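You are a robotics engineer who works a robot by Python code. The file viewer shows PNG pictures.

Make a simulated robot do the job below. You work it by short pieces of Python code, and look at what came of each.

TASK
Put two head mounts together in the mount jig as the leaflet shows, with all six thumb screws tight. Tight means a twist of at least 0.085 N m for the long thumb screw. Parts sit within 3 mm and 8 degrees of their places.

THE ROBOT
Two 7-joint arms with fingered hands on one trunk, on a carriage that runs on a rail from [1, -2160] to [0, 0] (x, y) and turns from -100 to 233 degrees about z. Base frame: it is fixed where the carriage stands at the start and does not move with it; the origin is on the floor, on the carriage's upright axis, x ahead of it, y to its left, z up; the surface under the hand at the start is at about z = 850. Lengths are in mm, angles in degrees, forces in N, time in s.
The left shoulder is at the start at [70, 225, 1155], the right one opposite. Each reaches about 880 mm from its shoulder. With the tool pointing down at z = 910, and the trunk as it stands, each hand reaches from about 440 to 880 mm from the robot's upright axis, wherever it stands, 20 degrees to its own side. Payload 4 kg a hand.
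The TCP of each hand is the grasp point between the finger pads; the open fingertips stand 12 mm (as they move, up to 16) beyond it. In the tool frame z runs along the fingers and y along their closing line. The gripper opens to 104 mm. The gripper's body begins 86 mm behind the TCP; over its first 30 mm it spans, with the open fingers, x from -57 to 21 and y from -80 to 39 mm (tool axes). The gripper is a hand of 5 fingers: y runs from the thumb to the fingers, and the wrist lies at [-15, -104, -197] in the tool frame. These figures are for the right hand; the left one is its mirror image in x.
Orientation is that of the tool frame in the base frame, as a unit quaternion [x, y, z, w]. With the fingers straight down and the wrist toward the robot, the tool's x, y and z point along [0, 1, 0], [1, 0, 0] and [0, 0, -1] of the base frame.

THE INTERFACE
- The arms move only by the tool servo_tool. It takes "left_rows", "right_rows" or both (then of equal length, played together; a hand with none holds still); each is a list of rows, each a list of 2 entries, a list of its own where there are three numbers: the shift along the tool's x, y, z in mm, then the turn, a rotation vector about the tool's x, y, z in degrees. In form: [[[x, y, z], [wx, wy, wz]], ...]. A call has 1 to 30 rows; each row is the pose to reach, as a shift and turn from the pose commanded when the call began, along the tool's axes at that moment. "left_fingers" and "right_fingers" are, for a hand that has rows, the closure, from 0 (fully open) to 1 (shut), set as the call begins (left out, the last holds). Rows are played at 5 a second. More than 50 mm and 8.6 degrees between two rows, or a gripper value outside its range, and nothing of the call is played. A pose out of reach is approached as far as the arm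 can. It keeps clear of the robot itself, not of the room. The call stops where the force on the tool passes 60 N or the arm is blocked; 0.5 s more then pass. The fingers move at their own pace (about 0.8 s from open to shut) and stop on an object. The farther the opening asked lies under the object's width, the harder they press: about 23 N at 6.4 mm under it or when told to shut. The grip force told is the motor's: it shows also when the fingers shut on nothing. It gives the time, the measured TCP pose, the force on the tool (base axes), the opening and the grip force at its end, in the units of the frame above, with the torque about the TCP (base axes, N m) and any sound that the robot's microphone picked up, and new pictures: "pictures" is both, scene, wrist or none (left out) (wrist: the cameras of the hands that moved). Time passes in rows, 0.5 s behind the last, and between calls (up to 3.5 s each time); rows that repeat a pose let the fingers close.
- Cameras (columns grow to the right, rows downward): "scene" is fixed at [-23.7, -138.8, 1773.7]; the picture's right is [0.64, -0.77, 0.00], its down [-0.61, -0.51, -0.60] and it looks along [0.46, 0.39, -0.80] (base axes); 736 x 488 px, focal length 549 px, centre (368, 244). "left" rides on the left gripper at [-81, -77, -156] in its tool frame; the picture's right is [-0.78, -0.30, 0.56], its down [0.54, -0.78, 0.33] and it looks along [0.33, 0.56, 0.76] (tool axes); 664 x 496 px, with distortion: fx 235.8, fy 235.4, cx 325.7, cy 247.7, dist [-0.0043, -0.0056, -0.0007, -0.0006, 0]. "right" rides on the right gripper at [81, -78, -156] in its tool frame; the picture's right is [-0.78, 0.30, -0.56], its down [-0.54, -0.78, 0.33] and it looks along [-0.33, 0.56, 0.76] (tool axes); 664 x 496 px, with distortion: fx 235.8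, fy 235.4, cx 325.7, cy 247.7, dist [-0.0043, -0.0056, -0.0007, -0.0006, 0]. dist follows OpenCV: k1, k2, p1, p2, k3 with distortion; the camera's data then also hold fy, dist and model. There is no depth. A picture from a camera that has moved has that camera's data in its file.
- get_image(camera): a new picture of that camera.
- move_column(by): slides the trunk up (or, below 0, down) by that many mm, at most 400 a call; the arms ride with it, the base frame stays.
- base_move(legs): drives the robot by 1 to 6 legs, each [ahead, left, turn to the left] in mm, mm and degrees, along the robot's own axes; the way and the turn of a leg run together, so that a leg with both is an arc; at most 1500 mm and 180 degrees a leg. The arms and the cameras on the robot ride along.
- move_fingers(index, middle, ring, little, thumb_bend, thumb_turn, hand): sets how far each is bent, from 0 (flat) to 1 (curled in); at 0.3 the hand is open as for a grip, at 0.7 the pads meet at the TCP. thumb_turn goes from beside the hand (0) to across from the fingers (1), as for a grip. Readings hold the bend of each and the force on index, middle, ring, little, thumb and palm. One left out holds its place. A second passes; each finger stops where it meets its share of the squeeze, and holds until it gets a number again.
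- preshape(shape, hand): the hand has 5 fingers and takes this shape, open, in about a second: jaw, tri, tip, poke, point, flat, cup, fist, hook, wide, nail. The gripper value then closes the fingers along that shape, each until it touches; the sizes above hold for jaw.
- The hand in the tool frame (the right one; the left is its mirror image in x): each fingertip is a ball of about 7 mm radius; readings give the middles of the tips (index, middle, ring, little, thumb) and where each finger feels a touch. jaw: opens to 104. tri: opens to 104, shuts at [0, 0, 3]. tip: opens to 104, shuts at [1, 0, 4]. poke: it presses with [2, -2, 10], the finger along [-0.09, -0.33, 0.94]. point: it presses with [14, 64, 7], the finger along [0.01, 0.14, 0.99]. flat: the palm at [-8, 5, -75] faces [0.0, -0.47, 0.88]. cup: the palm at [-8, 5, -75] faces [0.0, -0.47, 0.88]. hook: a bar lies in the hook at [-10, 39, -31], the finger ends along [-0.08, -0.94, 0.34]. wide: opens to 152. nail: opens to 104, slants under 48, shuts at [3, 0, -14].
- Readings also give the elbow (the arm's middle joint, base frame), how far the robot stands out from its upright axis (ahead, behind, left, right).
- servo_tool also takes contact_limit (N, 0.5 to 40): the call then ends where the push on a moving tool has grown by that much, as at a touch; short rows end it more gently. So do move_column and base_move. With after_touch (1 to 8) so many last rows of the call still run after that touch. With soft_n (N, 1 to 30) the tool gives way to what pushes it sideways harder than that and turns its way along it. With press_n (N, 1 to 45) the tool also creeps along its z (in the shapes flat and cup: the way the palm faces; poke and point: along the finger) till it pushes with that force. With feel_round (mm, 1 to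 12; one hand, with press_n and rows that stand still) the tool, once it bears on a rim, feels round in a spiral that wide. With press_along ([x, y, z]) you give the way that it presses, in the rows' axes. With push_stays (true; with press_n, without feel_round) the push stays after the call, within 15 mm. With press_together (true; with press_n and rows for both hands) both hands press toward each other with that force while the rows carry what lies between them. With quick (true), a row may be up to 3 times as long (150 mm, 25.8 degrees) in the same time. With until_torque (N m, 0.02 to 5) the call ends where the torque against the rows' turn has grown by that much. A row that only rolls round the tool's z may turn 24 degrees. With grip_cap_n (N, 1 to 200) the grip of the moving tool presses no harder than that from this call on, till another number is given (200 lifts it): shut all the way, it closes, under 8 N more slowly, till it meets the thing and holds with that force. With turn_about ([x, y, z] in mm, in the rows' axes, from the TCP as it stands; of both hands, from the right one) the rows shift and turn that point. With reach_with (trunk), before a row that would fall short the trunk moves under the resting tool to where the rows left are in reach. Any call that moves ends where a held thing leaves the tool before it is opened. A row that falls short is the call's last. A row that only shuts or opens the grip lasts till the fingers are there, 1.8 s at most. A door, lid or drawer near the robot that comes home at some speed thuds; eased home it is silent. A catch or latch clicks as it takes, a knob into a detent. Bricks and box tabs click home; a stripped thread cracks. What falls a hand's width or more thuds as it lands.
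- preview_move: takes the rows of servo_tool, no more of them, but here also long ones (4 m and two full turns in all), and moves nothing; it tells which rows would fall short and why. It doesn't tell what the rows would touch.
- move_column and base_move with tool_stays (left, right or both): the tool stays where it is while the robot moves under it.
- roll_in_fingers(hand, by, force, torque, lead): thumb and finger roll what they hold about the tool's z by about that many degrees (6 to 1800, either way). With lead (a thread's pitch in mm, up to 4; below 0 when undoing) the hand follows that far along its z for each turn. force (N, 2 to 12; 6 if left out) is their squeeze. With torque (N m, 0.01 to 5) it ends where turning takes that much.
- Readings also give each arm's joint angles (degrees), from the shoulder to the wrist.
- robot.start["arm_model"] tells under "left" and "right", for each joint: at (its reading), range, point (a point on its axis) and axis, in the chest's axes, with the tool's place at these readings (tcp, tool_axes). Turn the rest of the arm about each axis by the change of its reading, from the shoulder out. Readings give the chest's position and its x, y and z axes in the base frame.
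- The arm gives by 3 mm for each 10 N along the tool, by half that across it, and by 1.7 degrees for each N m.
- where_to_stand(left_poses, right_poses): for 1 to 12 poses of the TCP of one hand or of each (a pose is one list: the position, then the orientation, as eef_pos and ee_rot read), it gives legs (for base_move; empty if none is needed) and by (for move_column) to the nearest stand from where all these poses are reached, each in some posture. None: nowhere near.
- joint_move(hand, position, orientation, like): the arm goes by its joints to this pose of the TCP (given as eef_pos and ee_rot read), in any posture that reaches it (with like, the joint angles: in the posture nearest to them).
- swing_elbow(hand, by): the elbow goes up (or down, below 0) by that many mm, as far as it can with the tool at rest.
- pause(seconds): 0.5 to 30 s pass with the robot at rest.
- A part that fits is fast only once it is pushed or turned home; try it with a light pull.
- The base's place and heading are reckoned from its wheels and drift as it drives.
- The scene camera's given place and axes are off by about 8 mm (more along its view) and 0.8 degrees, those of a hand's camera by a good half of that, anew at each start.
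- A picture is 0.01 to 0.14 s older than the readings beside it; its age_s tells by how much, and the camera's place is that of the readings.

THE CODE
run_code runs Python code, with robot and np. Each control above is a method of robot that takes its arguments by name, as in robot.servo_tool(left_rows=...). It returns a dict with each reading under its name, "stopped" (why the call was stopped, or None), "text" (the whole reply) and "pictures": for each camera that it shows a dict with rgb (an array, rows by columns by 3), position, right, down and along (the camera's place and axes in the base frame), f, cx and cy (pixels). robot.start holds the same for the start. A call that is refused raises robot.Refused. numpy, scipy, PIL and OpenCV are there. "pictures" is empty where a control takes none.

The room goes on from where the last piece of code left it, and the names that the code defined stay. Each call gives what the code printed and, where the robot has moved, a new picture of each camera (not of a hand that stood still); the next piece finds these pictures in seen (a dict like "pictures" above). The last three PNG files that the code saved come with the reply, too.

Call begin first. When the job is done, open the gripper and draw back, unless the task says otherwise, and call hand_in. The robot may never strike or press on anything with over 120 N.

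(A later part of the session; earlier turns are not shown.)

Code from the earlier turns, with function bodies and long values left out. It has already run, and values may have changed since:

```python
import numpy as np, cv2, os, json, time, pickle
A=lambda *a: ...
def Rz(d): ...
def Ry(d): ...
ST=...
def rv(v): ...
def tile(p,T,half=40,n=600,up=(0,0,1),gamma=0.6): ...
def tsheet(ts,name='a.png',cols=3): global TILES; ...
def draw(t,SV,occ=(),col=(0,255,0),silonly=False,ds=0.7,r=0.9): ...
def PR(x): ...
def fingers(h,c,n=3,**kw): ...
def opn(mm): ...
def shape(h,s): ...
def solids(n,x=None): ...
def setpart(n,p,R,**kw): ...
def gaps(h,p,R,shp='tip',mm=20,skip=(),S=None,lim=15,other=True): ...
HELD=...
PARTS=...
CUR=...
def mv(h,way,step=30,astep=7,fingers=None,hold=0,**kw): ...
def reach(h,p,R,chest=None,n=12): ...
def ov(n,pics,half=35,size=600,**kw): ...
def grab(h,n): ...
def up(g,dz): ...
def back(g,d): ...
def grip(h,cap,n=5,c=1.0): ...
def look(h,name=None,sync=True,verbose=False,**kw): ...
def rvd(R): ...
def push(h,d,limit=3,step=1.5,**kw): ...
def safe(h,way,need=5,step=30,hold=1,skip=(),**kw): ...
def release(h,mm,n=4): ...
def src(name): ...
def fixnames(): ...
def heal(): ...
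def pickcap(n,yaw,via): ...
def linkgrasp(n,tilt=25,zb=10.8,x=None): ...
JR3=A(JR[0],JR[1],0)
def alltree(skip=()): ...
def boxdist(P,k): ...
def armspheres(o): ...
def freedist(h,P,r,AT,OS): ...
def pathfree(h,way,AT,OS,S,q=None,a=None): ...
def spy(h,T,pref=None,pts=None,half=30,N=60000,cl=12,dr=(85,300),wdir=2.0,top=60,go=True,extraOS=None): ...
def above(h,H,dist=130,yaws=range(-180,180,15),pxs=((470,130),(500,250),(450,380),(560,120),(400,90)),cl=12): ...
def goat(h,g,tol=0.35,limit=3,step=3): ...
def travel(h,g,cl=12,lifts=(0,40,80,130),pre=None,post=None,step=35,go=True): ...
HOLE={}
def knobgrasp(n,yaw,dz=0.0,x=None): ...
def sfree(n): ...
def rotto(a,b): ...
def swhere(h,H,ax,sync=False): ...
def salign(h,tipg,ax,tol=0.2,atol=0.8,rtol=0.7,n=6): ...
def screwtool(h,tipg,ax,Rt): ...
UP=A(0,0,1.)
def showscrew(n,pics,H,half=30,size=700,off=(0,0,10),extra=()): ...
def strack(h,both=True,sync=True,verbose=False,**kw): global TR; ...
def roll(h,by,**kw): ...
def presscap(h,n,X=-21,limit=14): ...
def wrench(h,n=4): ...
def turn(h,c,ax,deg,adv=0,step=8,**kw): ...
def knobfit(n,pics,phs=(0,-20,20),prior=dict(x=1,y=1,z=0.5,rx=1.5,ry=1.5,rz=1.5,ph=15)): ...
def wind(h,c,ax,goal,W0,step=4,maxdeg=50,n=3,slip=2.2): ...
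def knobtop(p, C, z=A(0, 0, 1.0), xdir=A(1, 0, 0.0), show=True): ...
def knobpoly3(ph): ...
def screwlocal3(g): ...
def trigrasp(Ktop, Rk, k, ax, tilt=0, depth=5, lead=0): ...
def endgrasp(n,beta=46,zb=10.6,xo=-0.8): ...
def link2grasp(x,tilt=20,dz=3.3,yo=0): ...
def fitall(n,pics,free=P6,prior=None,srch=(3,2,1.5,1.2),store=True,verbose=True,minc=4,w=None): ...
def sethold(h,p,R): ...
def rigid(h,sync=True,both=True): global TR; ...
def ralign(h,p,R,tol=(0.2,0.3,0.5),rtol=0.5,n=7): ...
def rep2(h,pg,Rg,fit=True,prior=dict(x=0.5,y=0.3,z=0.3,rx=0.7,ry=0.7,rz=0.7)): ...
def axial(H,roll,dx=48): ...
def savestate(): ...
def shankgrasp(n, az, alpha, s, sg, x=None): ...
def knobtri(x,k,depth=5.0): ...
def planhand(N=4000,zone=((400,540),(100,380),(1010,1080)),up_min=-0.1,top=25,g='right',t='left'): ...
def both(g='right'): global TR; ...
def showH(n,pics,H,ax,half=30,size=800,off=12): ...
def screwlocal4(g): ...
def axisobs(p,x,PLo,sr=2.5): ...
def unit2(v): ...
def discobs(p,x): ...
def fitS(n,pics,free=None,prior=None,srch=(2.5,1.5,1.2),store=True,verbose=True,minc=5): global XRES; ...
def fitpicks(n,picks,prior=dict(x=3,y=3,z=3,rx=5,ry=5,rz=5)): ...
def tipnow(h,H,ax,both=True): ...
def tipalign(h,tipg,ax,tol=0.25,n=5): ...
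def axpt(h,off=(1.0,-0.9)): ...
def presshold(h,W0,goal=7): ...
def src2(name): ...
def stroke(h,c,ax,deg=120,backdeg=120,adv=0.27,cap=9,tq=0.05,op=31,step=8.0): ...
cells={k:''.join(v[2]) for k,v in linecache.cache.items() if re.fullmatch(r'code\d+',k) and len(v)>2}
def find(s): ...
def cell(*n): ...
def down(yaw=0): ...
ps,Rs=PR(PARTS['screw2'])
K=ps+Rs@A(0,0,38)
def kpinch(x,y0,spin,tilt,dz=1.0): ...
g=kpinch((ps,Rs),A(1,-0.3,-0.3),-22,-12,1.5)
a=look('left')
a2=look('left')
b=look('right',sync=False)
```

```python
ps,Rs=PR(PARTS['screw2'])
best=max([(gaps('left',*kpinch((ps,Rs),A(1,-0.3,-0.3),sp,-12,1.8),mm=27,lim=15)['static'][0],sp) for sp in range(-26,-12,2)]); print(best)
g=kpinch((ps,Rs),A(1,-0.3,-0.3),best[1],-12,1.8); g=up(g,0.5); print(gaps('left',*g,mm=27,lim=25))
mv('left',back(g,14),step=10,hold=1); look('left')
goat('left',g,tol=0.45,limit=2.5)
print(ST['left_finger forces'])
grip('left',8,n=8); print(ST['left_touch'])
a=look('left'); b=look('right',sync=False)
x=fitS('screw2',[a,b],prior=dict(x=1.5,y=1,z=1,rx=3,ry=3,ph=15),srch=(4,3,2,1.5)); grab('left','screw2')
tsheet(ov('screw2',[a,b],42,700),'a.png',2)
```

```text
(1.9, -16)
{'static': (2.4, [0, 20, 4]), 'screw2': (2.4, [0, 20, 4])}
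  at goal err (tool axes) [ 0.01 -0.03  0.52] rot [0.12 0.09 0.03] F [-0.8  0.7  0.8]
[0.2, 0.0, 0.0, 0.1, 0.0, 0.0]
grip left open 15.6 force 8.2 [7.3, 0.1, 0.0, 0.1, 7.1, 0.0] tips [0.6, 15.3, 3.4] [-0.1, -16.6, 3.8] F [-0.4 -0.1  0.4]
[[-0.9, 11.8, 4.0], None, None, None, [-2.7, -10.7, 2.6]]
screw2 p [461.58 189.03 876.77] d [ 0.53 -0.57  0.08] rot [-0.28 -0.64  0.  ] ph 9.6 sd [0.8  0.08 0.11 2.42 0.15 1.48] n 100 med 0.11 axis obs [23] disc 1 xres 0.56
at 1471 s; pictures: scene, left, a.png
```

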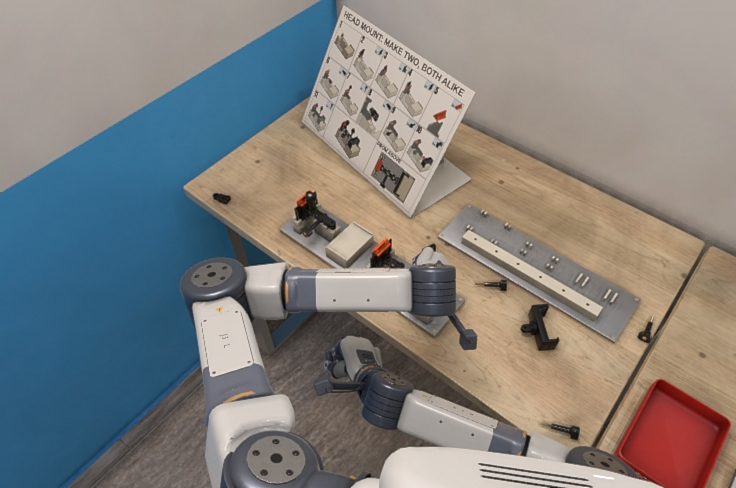

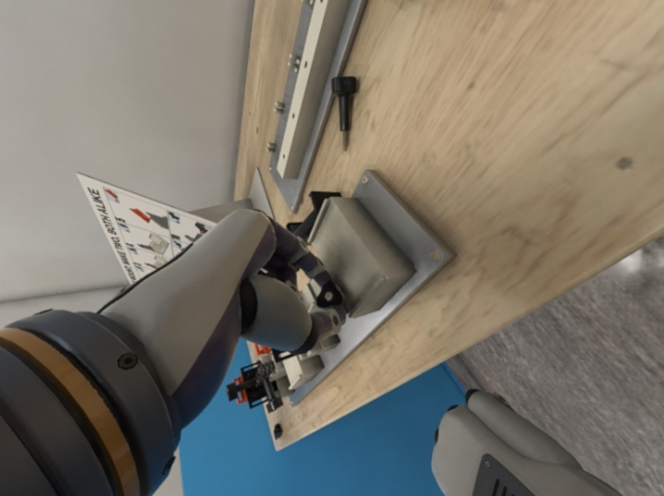

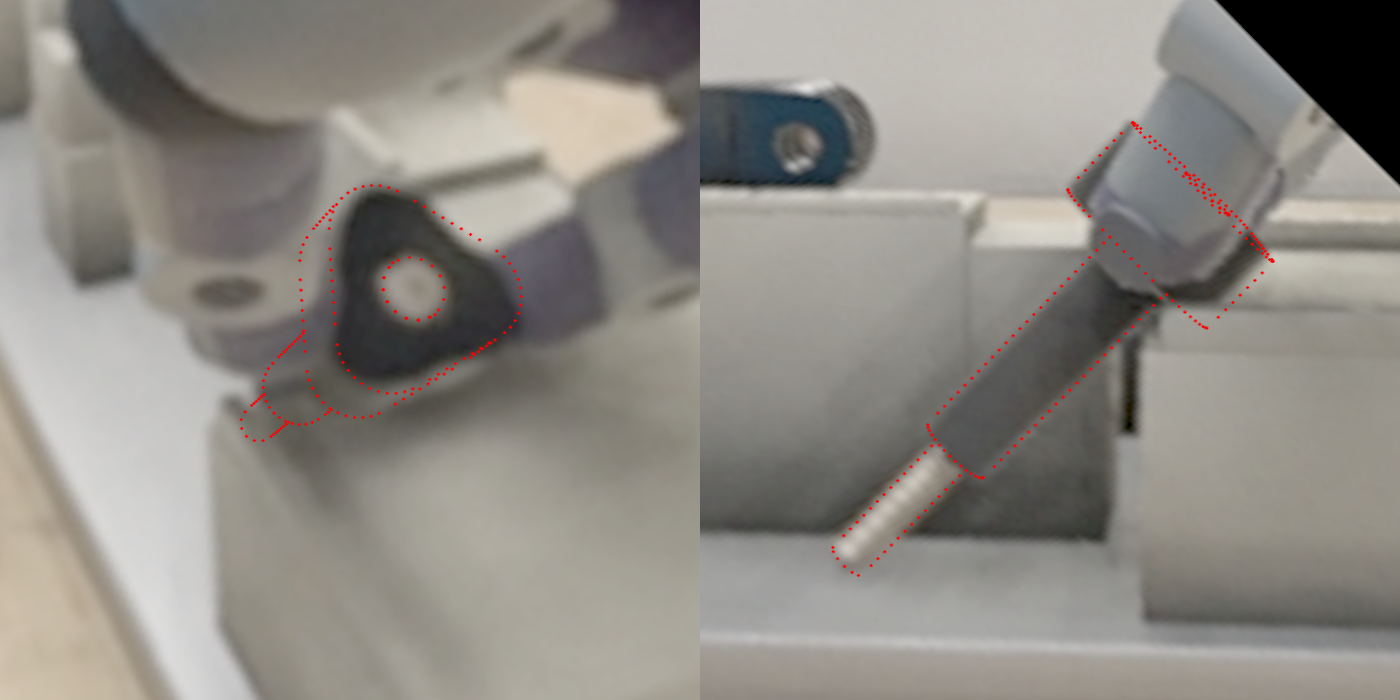

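```python
p1=CUR['left'][0]
r=mv('left',[p1+A(0,0,4),p1+A(-2,0,25),p1+A(-4,0,50)],step=5,contact_limit=4.,hold=1); print(r['stopped'],ST['left_finger forces'])
p,R=strack('left',verbose=True); print(HELD['left'][1],ST['left_opening'])
H=HOLE['R1']
gt=screwtool('left',H+A(0,0,8),UP,down(0)); print(gt,gaps('left',*gt,mm=20,lim=25),gaps('left',*up(gt,-24),mm=28,lim=25))
safe('left',[up(CUR['left'],40),up(gt,25),gt],need=3,step=20)
b=spy('right',H+A(0,0,12),[(0.3,-1,0.2),(0.7,-0.7,0.2)],pts=[H+A(0,0,1),H+A(0,0,25)],N=30000,half=35,dr=(100,260))
swhere('left',H,UP,sync=True)
tsheet(showH('screw2',TR,H,UP,38,800,22),'a.png',2)
```

```text
None [7.5, 0.0, 0.1, 0.1, 7.1, 0.1]
screw2 p [457.82 189.48 925.78] d [-0.2  -0.01 -0.02] rot [-0.16 -1.11  0.  ] ph -1.8 sd [0.58 0.1  0.09 3.74 0.17 1.08] n 71 med 0.14 axis obs [19] disc 1 xres 0.20
[ 7.39 -0.67 41.64] 15.5
(array([487.  , 239.54, 988.55]), array([[-0.  ,  1.  , -0.02],
       [ 0.98, -0.  , -0.2 ],
       [-0.2 , -0.02, -0.98]])) {} {'pad1': (24.1, [0, -22, 3]), 'fork1': (22.2, [0, 21, 4]), 'baseB': (19.0, [0, -22, 3]), 'cap2': (11.2, [0, -22, 3])}
 path {'fork1': (7.9, [13, 0, 60], [486, 239, 988]), 'cap2': (5.4, [11, 0, 50], [486, 239, 988]), 'baseB': (11.9, [11, -1, 40], [486, 239, 988]), 'link2': (9.6, [8, 0, 61], [486, 239, 988])} ik 0.001 qmargin 13 forearm 195 [ 57.  68. -47. 101.  80. -66.  20.]
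 spy right dir [ 0.32 -0.93  0.15] dist 140 res 2.57 clear 16 q [ 42. -16. -42.  57.  98. -79. 112.]
  err 0.9 nloc (1, 153) [0.13 0.16 0.16]
 tip-H [-3.28 -1.21  8.72] tilt [-0.11  2.6   0.  ] n 108 med 0.02 F [ 0.6  0.  -1.2] cmd-act [0. 0. 0.]
at 1481 s; pictures: scene, right, left, a.png
```

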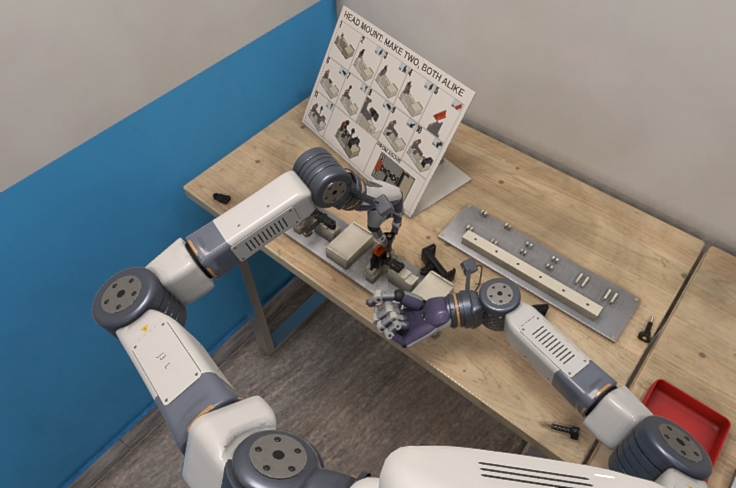

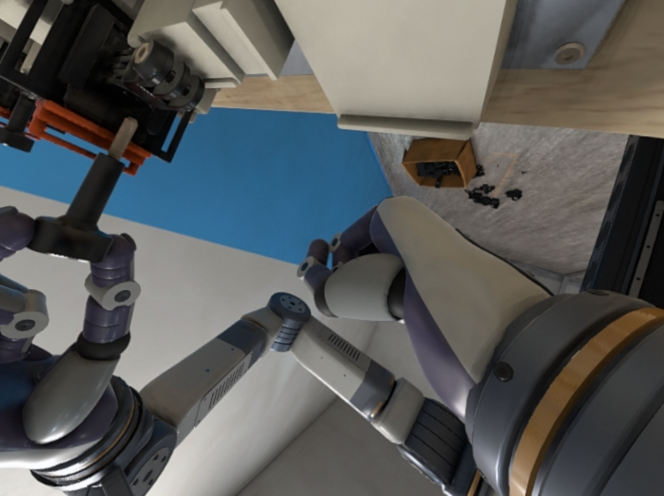

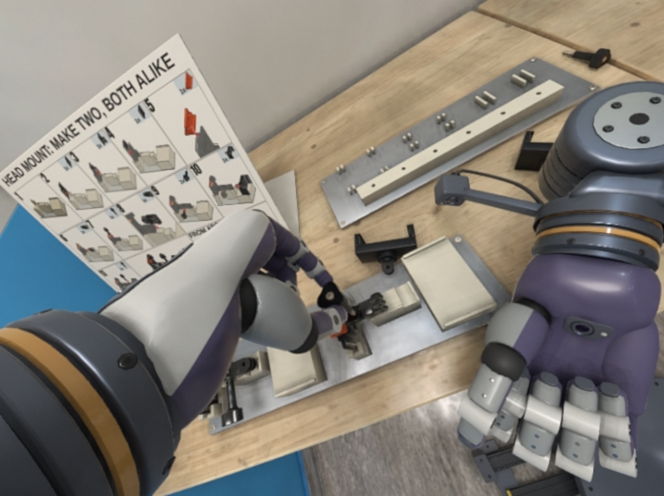

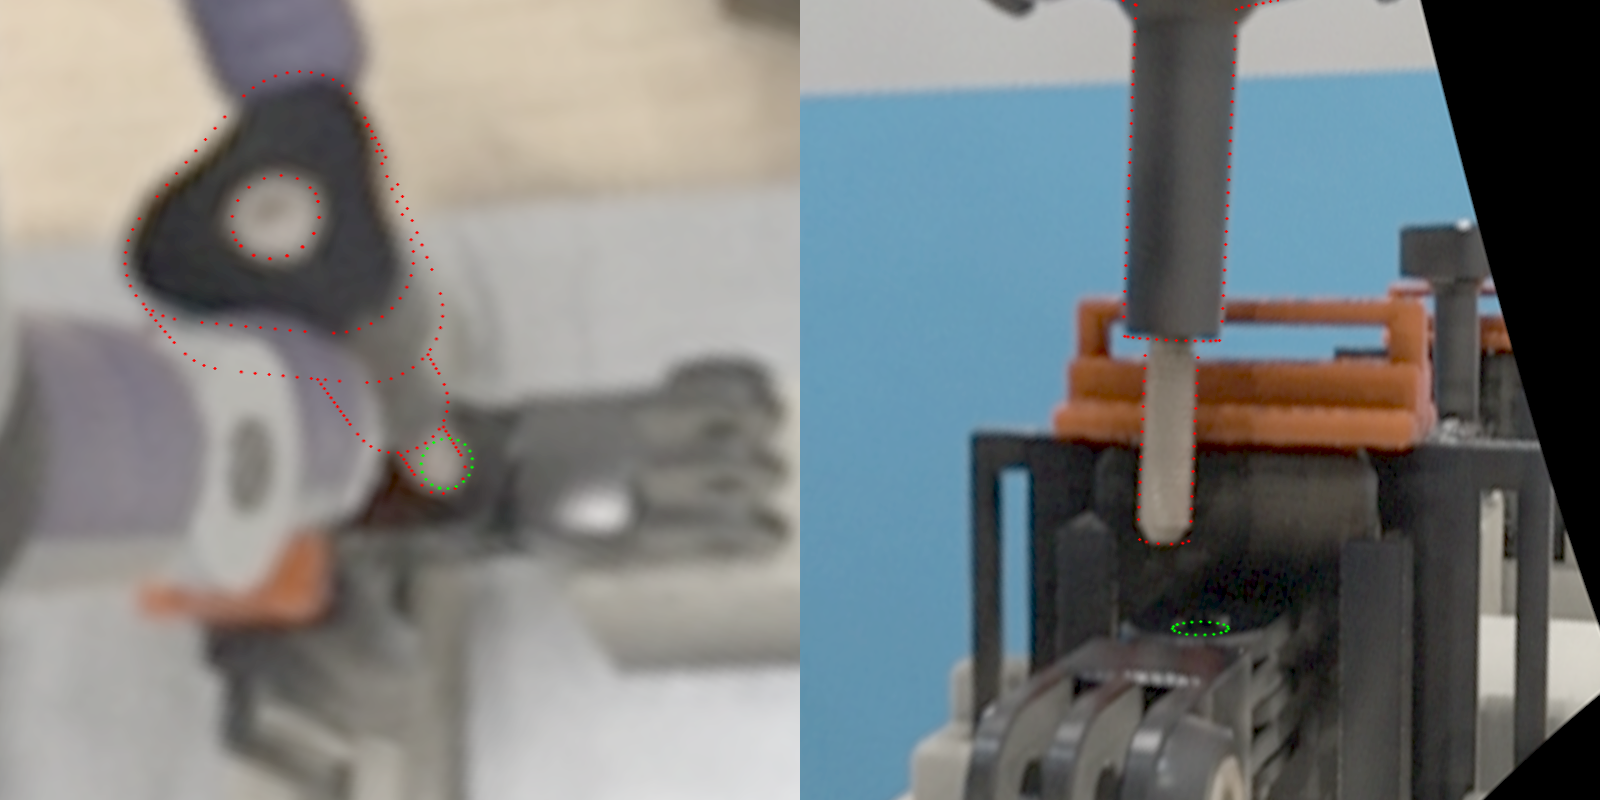

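```python
strack('left',verbose=True,prior=dict(x=1.5,y=1.5,z=1,rx=3,ry=3,ph=4))
salign('left',H+A(0,0,1.8),UP,tol=0.25)
print(TR[0]['nloc'],TR[1]['nloc'],TR[1]['vp']-TR[1]['fp'],TR[0]['vp']-TR[0]['fp'])
ts=showH('screw2',TR,H,UP,30,800,15); draw(ts[1],solids('fork1')+solids('link2'),col=(255,255,0),ds=2.5)
tsheet(ts,'a.png',2)
```

```text
screw2 p [482.91 237.19 946.98] d [ 0.03 -0.06 -0.01] rot [-0.08 -0.03  0.  ] ph -0.5 sd [0.04 0.11 0.06 1.81 0.17 0.08] n 111 med 0.02 axis obs [4, 23] disc 1 xres 0.14
 salign 0 err [ 3.25  1.31 -6.91] rot [ 0.21 -2.59  0.  ] n 111 med 0.01 sd [0.04 0.1  0.06]
 salign 6 err [ 0.69 -0.09 -0.17] rot [ 0.12 -0.37  0.  ] n 111 med 0.06 sd [0.03 0.1  0.07]
(24, 926) (1, 155) [-0.15  1.16  0.01] [0.27 1.63 0.82]
at 1486 s; pictures: scene, left, a.png
```

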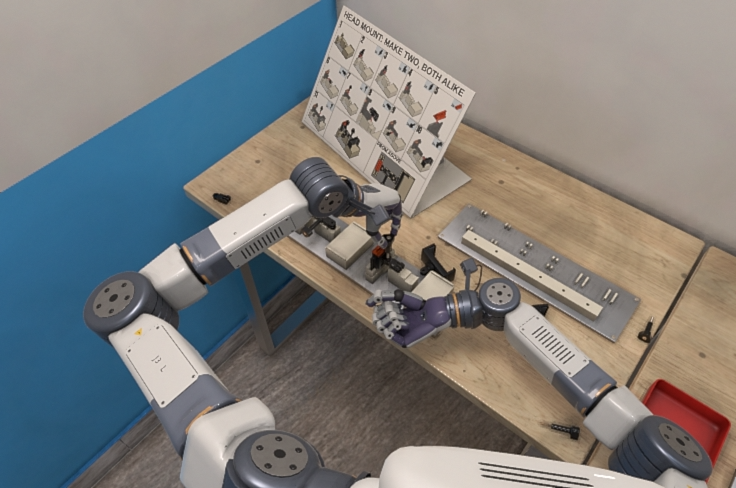

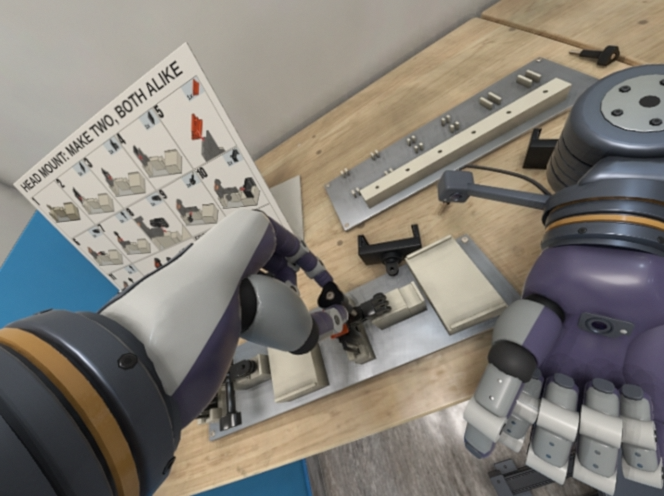

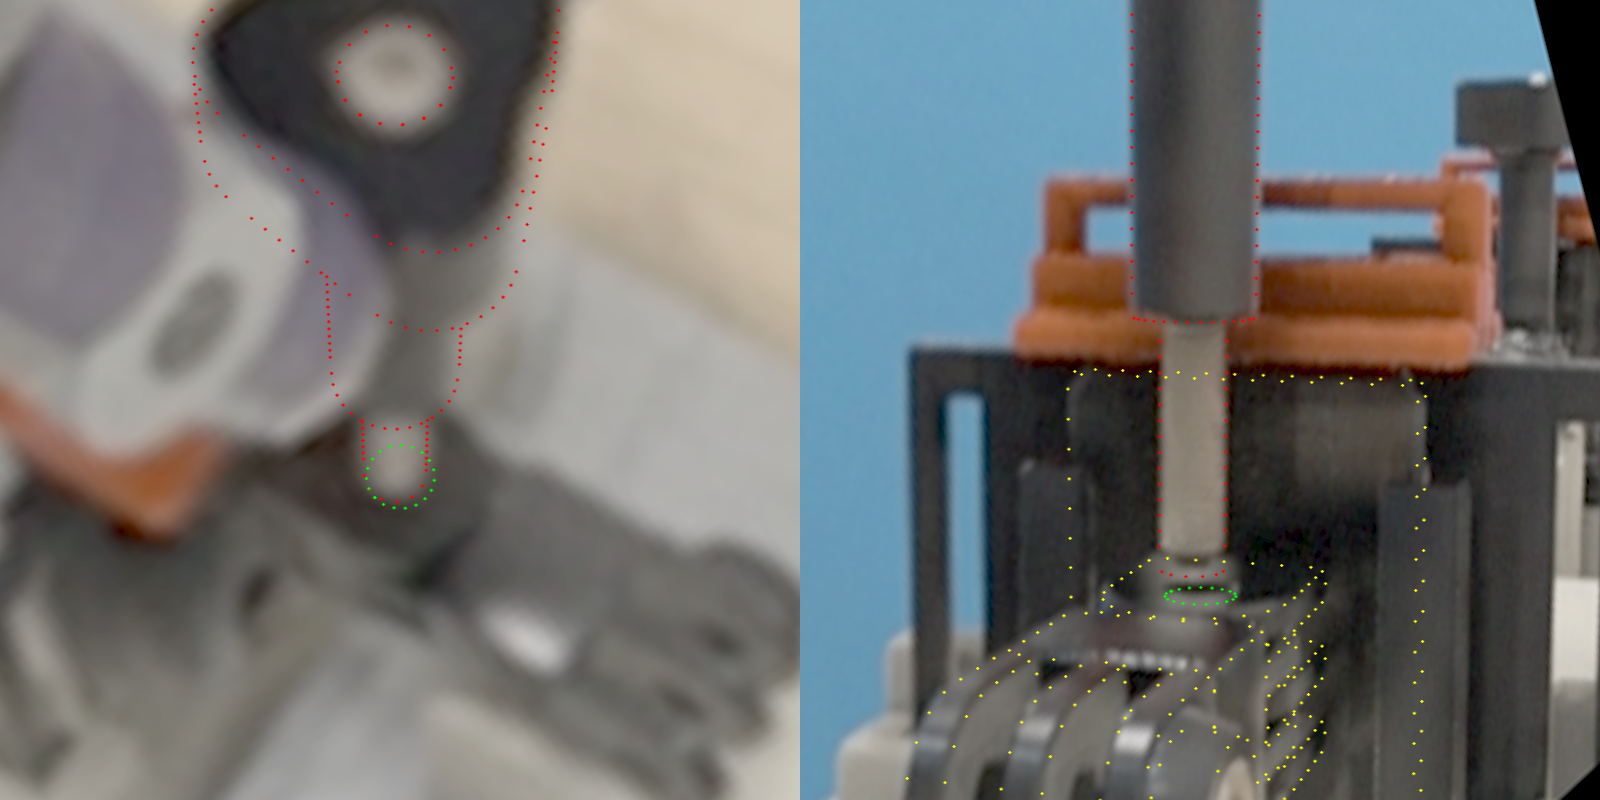

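```python
mv('left',CUR['left'][0]+A(0.8,0,0),hold=2); swhere('left',H,UP)
push('left',(0,0,-9),limit=2.5,step=1.0); swhere('left',H,UP)
ts=showH('screw2',TR,H,UP,30,700,12)
if not ST['stopped']:
    push('left',(0,0,-12),limit=3,step=1.0); swhere('left',H,UP)
tsheet(ts[1:]+showH('screw2',TR,H,UP,36,700,20)[1:],'a.png',2)
```

```text
tip-H [0.16 0.66 1.71] tilt [-0.04  0.4   0.  ] n 112 med 0.02 F [ 0.3  1.3 -0.2] cmd-act [-0.09 -0.51  0.37]
 push moved [ 0.32 -0.98 -9.81] F [0.  0.  0.3] T [0.03 0.01 0.  ] stop None open 16.5
 tip-H [ 0.67  0.98 -7.09] tilt [ 0.42 -0.19  0.  ] n 100 med 0.05 F [0.  0.  0.3] cmd-act [-0.09 -0.21  0.11]
  >> stopped in row 12 (left hand): the force on the tool changed by as much as was asked; the commanded pose now lies on the row's line, as far along as the tool got
 push moved [-0.34 -1.54 -8.39] F [-0.6 -0.3  0.4] T [0.   0.02 0.  ] stop stopped in row 12 (left hand): the force on the tool changed by as much as was asked; the commanded pose now lies on the row's line, as far along as the tool got open 16.7
 tip-H [  0.4   -0.4  -15.57] tilt [-0.    0.05  0.  ] n 72 med 0.04 F [-0.6 -0.3  0.4] cmd-act [-0.49 -0.87  0.3 ]
at 1492 s; pictures: scene, left, a.png
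```

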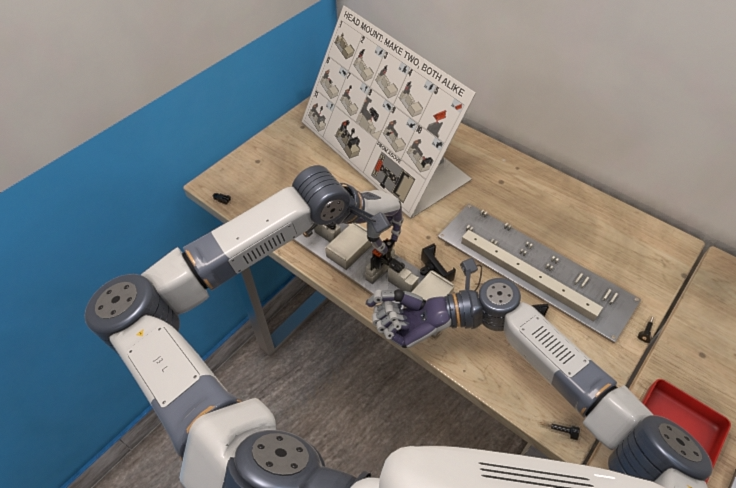

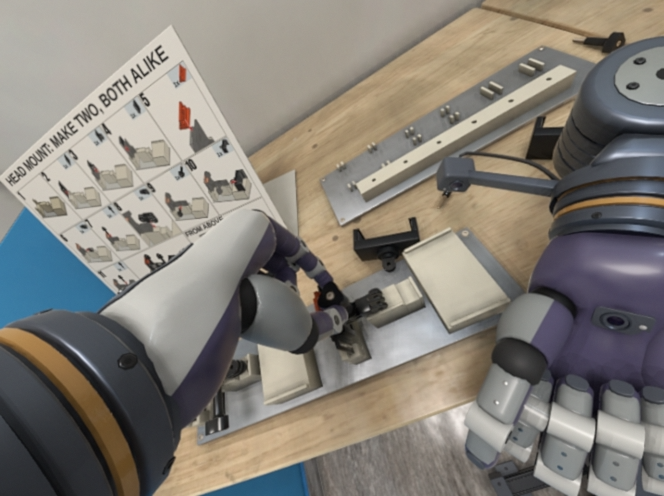

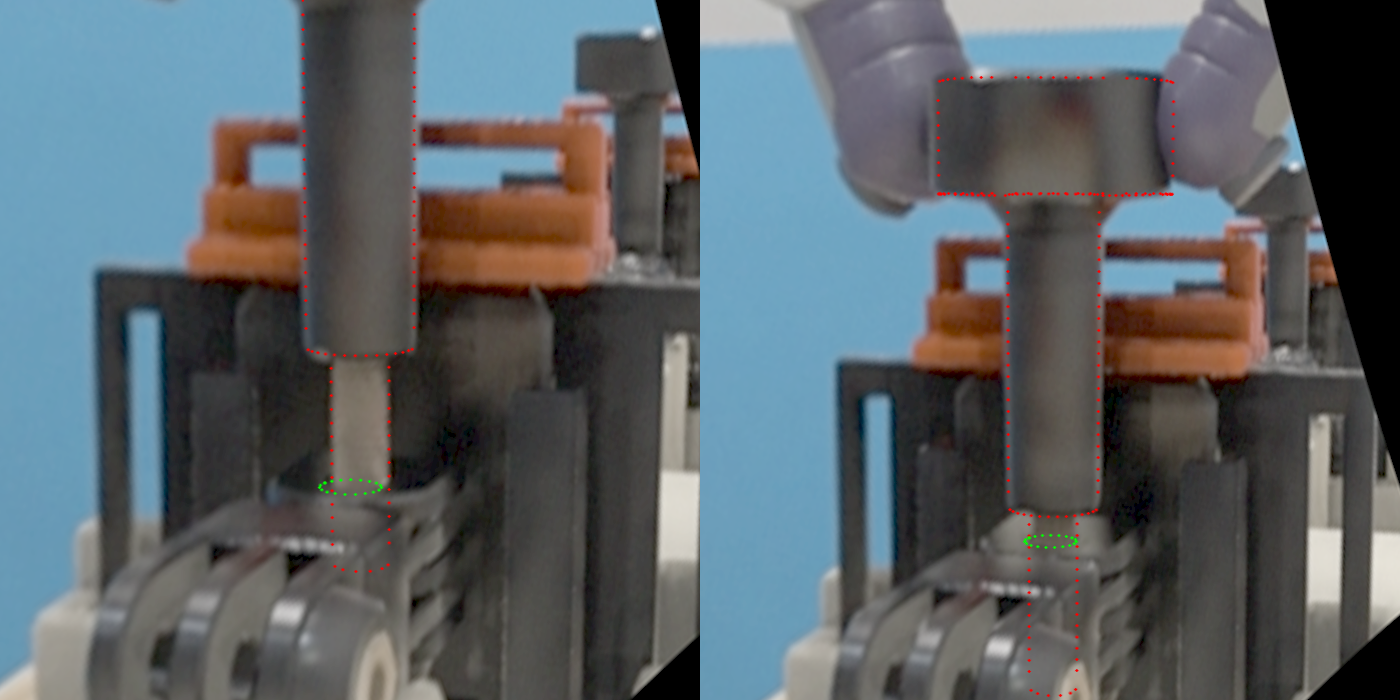

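```python
ps,Rs=PR(PARTS['screw2']); Kc=ps+Rs[:,2]*38; print(Kc-H)
release('left',29)
gk=(A(Kc[0]-0.3,Kc[1]+0.3,966.6),down(0))
mv('left',gk,step=3,hold=1); a=goat('left',gk,tol=0.45); b0=look('right',sync=False)
r=roll('left',1080,force=6.,torque=0.05,lead=0.8); print(r['text'][-300:])
a=look('left'); b=look('right',sync=False)
tsheet([tile(q,H+A(0,0,22),34,620,gamma=0.5) for q in (b0,b,a)],'a.png',3)
```

```text
[ 0.45 -0.39 41.73]
  at goal err (tool axes) [ 0.32 -0.32  0.43] rot [-0.25 -0.17  0.17] F [-0.3  1.2  0.2]
  >> fingers rolled: 1017.0 | strokes: 25 | stopped: the twist at the wrist rose to the torque asked for
 roll dt 52 F [-0.2 -0.5  0.3] T [-0.04  0.01  0.01] open 20.6 p [484.6  237.32 964.79] {'left_mean force': [0.06, 0.0, 0.1], 'right_mean force': [-0.11, -0.04, -0.14], 'fingers rolled': 1017.0, 'strokes': 25}
68.0]
robot x, y, heading: [0.1, -198.2, 11.8]
stands out: [611.0, 570.0, 609.0, 2160.0]
chest position: [-0.3, -199.7, 1177.0]
chest axes: [[0.9787, 0.2053, 0.0], [-0.2053, 0.9787, 0.0], [0.0, 0.0, 1.0]]
fingers rolled: 1017.0
strokes: 25
stopped: the twist at the wrist rose to the torque asked for
at 1548 s; pictures: scene, left, a.png
```

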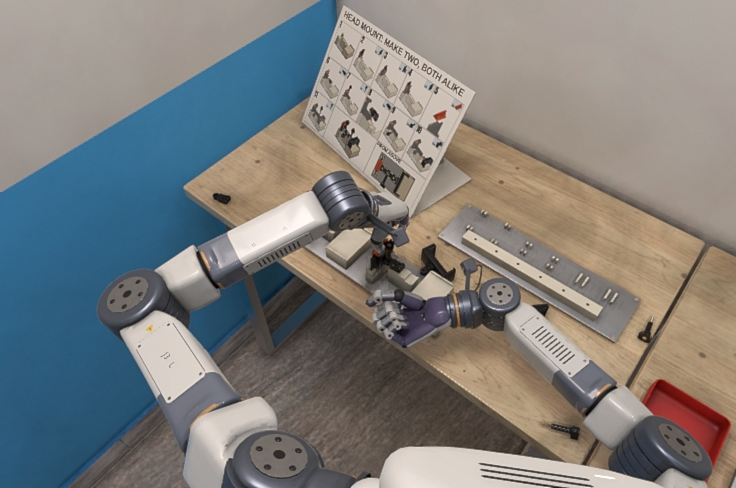

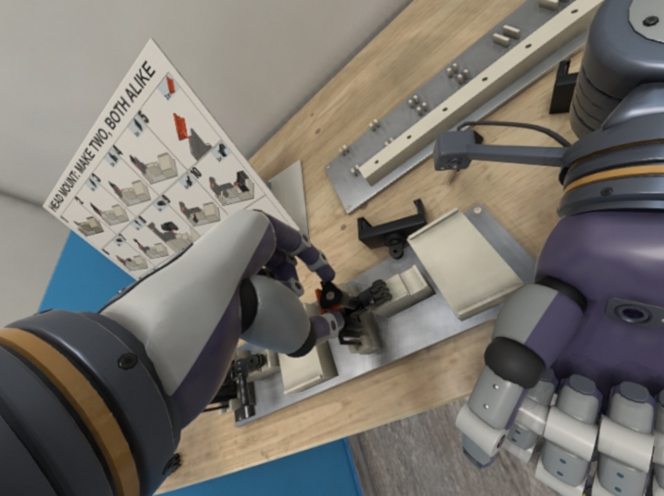

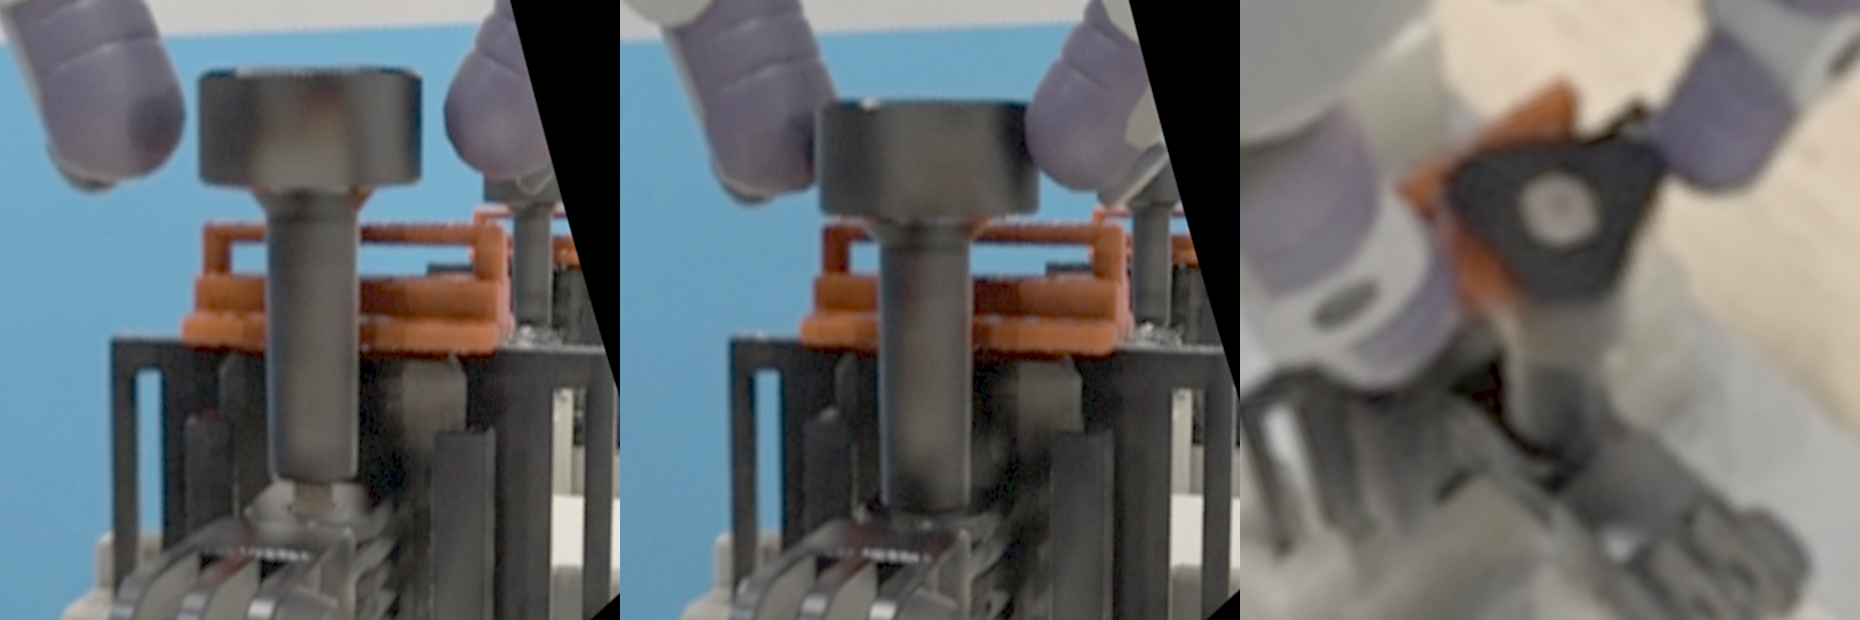

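```python
fingers('left',opn(30),3); mv('left',up(CUR['left'],20),step=8)
print(cells['code145'][-700:] if 'code145' in cells else '')
C=A(H[0],H[1],962.6)
c=above('left',C,dist=110)
C,Rk,v=knobtop(c,C); print(C-H,rvd(Rk),v)
fitall('link2',[c,look('right',sync=False)],free=['x','y','rz'],prior=dict(x=1,y=0.5,rz=2)); p,R=PR(PARTS['link2']); print(p-JR3,rvd(R))
```

```text
; r=rr[k]; w=np.minimum(g[np.arange(len(th)),k]/0.8,1)
        f=lambda v: w*(v[0]+v[1]*np.cos(3*(th-v[3]))+v[2]*np.cos(6*(th-v[3]))+v[4]*np.cos(th)+v[5]*np.sin(th)-r)
        s=least_squares(f,[10.75,1.75,0,np.radians(best[1]),0,0],loss='soft_l1',f_scale=0.15); v=s.x; C+=v[4]*Rk[:,0]+v[5]*Rk[:,1]
    print(' knob centre',C,'lobe %.1f'%(np.degrees(v[3])%120),'a',v[:3],'rms %.2f'%np.median(abs(s.fun)))
    return C,Rk@Rz(np.degrees(v[3])%120),v
C,Rk,v=knobtop(c,A(484.3,437.5,962.5))
print(C-JL3)
t=tile(c,C,20,700,gamma=0.6); th=np.radians(np.arange(0,360,4)); rr_=v[0]+v[1]*np.cos(3*th)+v[2]*np.cos(6*th)
tdot(t,C+np.c_[rr_*np.cos(th),rr_*np.sin(th),0*th]@Rk.T,(255,0,0),1)
tsheet([t],'a.png',1)
 above: ang 22 cam-H [  1.79  -3.71 111.43] clear 19
 knob centre [485.03 236.88 962.6 ] lobe 116.3 a [10.74  1.67  0.01] rms 0.13
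[-0.26 -1.53 43.6 ] [  0.     0.   116.28] [10.74  1.67  0.01  2.03 -0.02 -0.2 ]
link2 p [484.72 223.9  911.85] d [-0.29 -0.51  0.  ] rot [0.   0.   0.64] sd [0.03 0.04 0.1 ] n 396 med 0.34
[ -0.29 -31.41 911.85] [ 0.    0.   -0.36]
at 1552 s; pictures: scene, left
```

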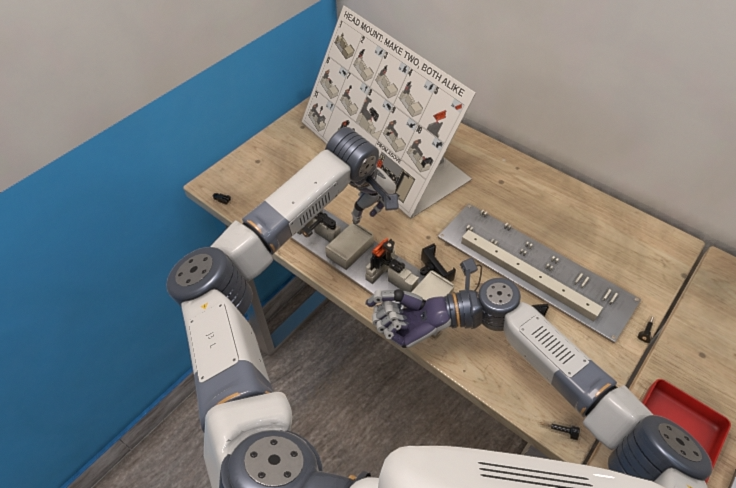

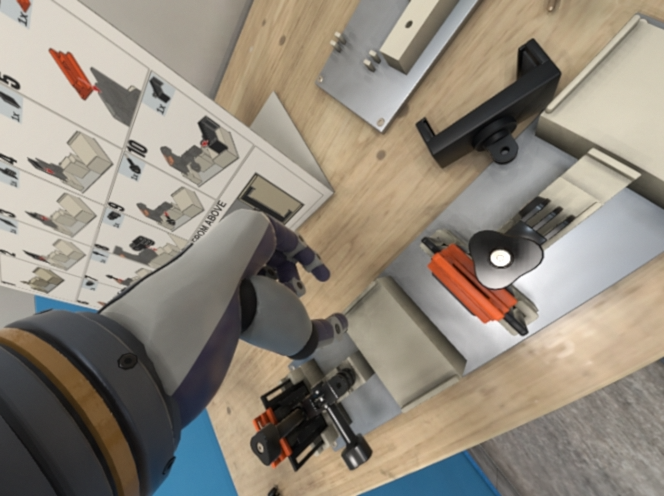

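```python
setpart('screw2',C-A(0,0,43.2),Rk); K=C-A(0,0,5)
gk=trigrasp(C,Rk,2,A(0,0,-1.),tilt=8,depth=4.8,lead=3); print(gk)
print(gaps('left',*gk,shp='tri',mm=28))
travel('left',up(gk,30),lifts=(0,30))
shape('left','tri'); fingers('left',opn(28))
mv('left',up(gk,12),step=8,hold=1); look('left'); a=goat('left',gk,tol=0.5,limit=2.5); b=look('right',sync=False)
print(ST['left_finger forces'])
W0=wrench('left',6); print(W0)
grip('left',14,n=8); W=wrench('left',3); print((W-W0).round(3),ST['left_fingertips'],ST['left_touch'])
b0=look('right',sync=False); a0=look('left',sync=False)
tsheet([tile(q,K+A(0,0,-8),34,600,gamma=0.5) for q in (b,b0,a0)],'a.png',3)
```

```text
(array([486.33, 236.86, 961.25]), array([[ 0.01,  0.99, -0.14],
       [ 1.  , -0.01,  0.  ],
       [ 0.  , -0.14, -0.99]]))
{'fork1': (14.6, [8, 21, 4]), 'screw2': (3.9, [0, -22, 3]), 'baseB': (12.1, [8, 21, 4]), 'cap2': (2.6, [8, 21, 4])}
 travel left lift 0 clear 12 qm 34
  at goal err (tool axes) [-0.44  0.11 -0.  ] rot [-0.15  0.06 -0.17] F [-0.6  0.7 -0.8]
[0.1, 0.0, 0.0, 0.0, 0.0, 0.0]
[ 0.1  -0.05 -0.    0.   -0.   -0.01]
grip left open 14.5 force 14.1 [7.1, 6.9, 0.0, 0.1, 11.7, 0.1] tips [-8.9, 14.5, 3.9] [-0.2, -14.2, 2.8] F [0.1 0.5 0.3]
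[ 0.1   0.18  0.19 -0.01 -0.01 -0.01] [[-8.9, 14.5, 3.9], [8.7, 11.7, 2.9], [25.2, -4.8, -65.0], [36.7, -4.2, -70.2], [-0.2, -14.2, 2.8]] [[-6.4, 11.2, 3.3], [5.7, 9.2, 4.1], None, None, [0.0, -9.4, 2.0]]
at 1566 s; pictures: scene, left, a.png
```

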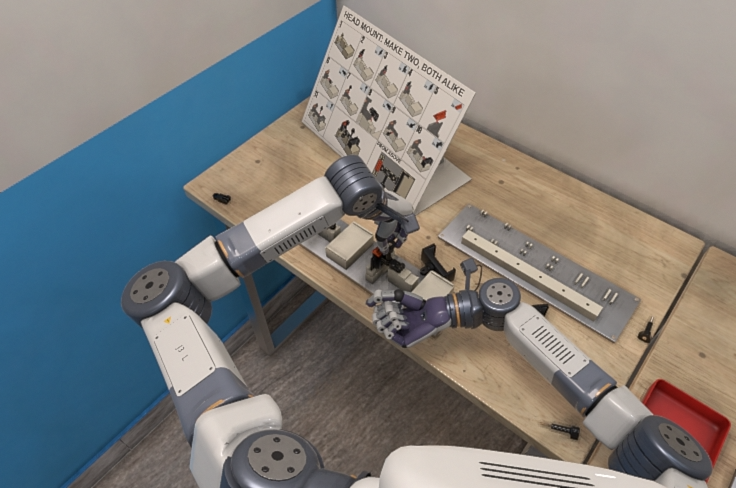

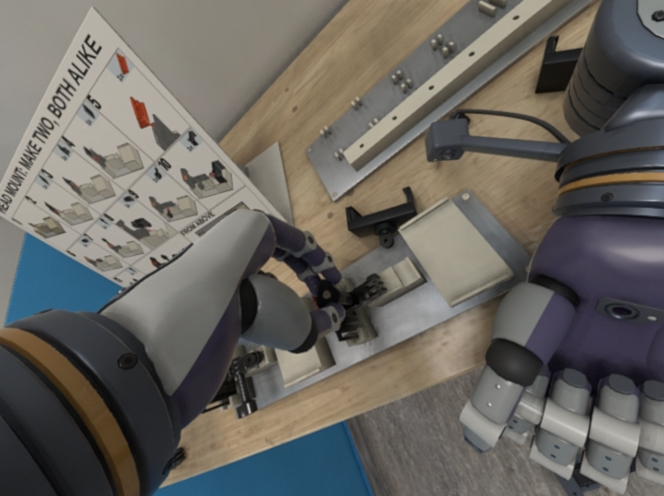

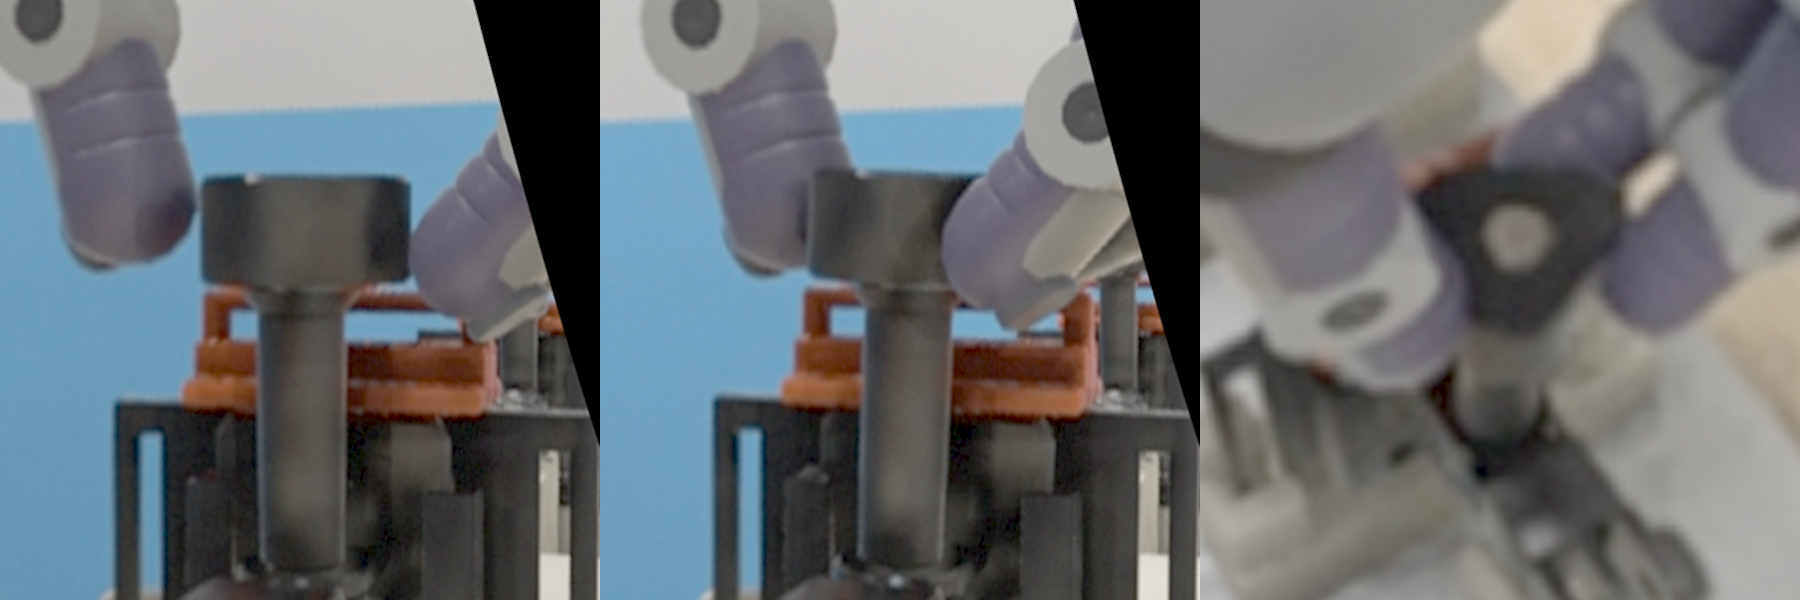

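```python
tot,tq=wind('left',K,A(0,0,-1.),0.125,W0,step=3,maxdeg=36,n=2,slip=3.5)
print(ST['left_fingertips'],ST['left_touch'])
b1=look('right',sync=False); a1=look('left',sync=False)
tsheet([tile(q,K+A(0,0,-8),34,470,gamma=0.5) for q in (a0,a1,b0,b1)],'a.png',4)
```

```text
turned 3 torque -0.019 F [ 0.1 -0.3 -0.1] T [-0.01 -0.01 -0.02] gap 28.8 [7.8, 5.9, 0.0, 0.2, 11.5, 0.1]
  turned 6 torque 0.026 F [ 0.  -0.6  0.3] T [0.01 0.   0.03] gap 27.7 [7.7, 6.5, 0.1, 0.0, 11.9, 0.0]
  turned 9 torque 0.076 F [-0.9  0.   1.4] T [0.   0.01 0.08] gap 29.3 [5.4, 7.4, 0.0, 0.0, 11.6, 0.0]
  turned 12 torque 0.122 F [-0.8  0.5  0.7] T [0.04 0.01 0.12] gap 29.5 [6.6, 10.6, 0.0, 0.0, 12.2, 0.0]
  turned 15 torque 0.127 F [-0.7  0.8  0.1] T [0.03 0.   0.13] gap 29.5 [6.8, 10.8, 0.1, 0.0, 12.1, 0.1]
  confirm 0.141
[[-9.4, 13.5, 2.9], [9.1, 11.7, 2.6], [24.9, -3.9, -64.4], [36.7, -4.2, -70.2], [0.1, -14.4, 1.5]] [[-5.6, 10.5, 4.3], [5.3, 9.7, 3.5], None, None, [0.1, -8.8, 1.8]]
at 1577 s; pictures: scene, left, a.png
```

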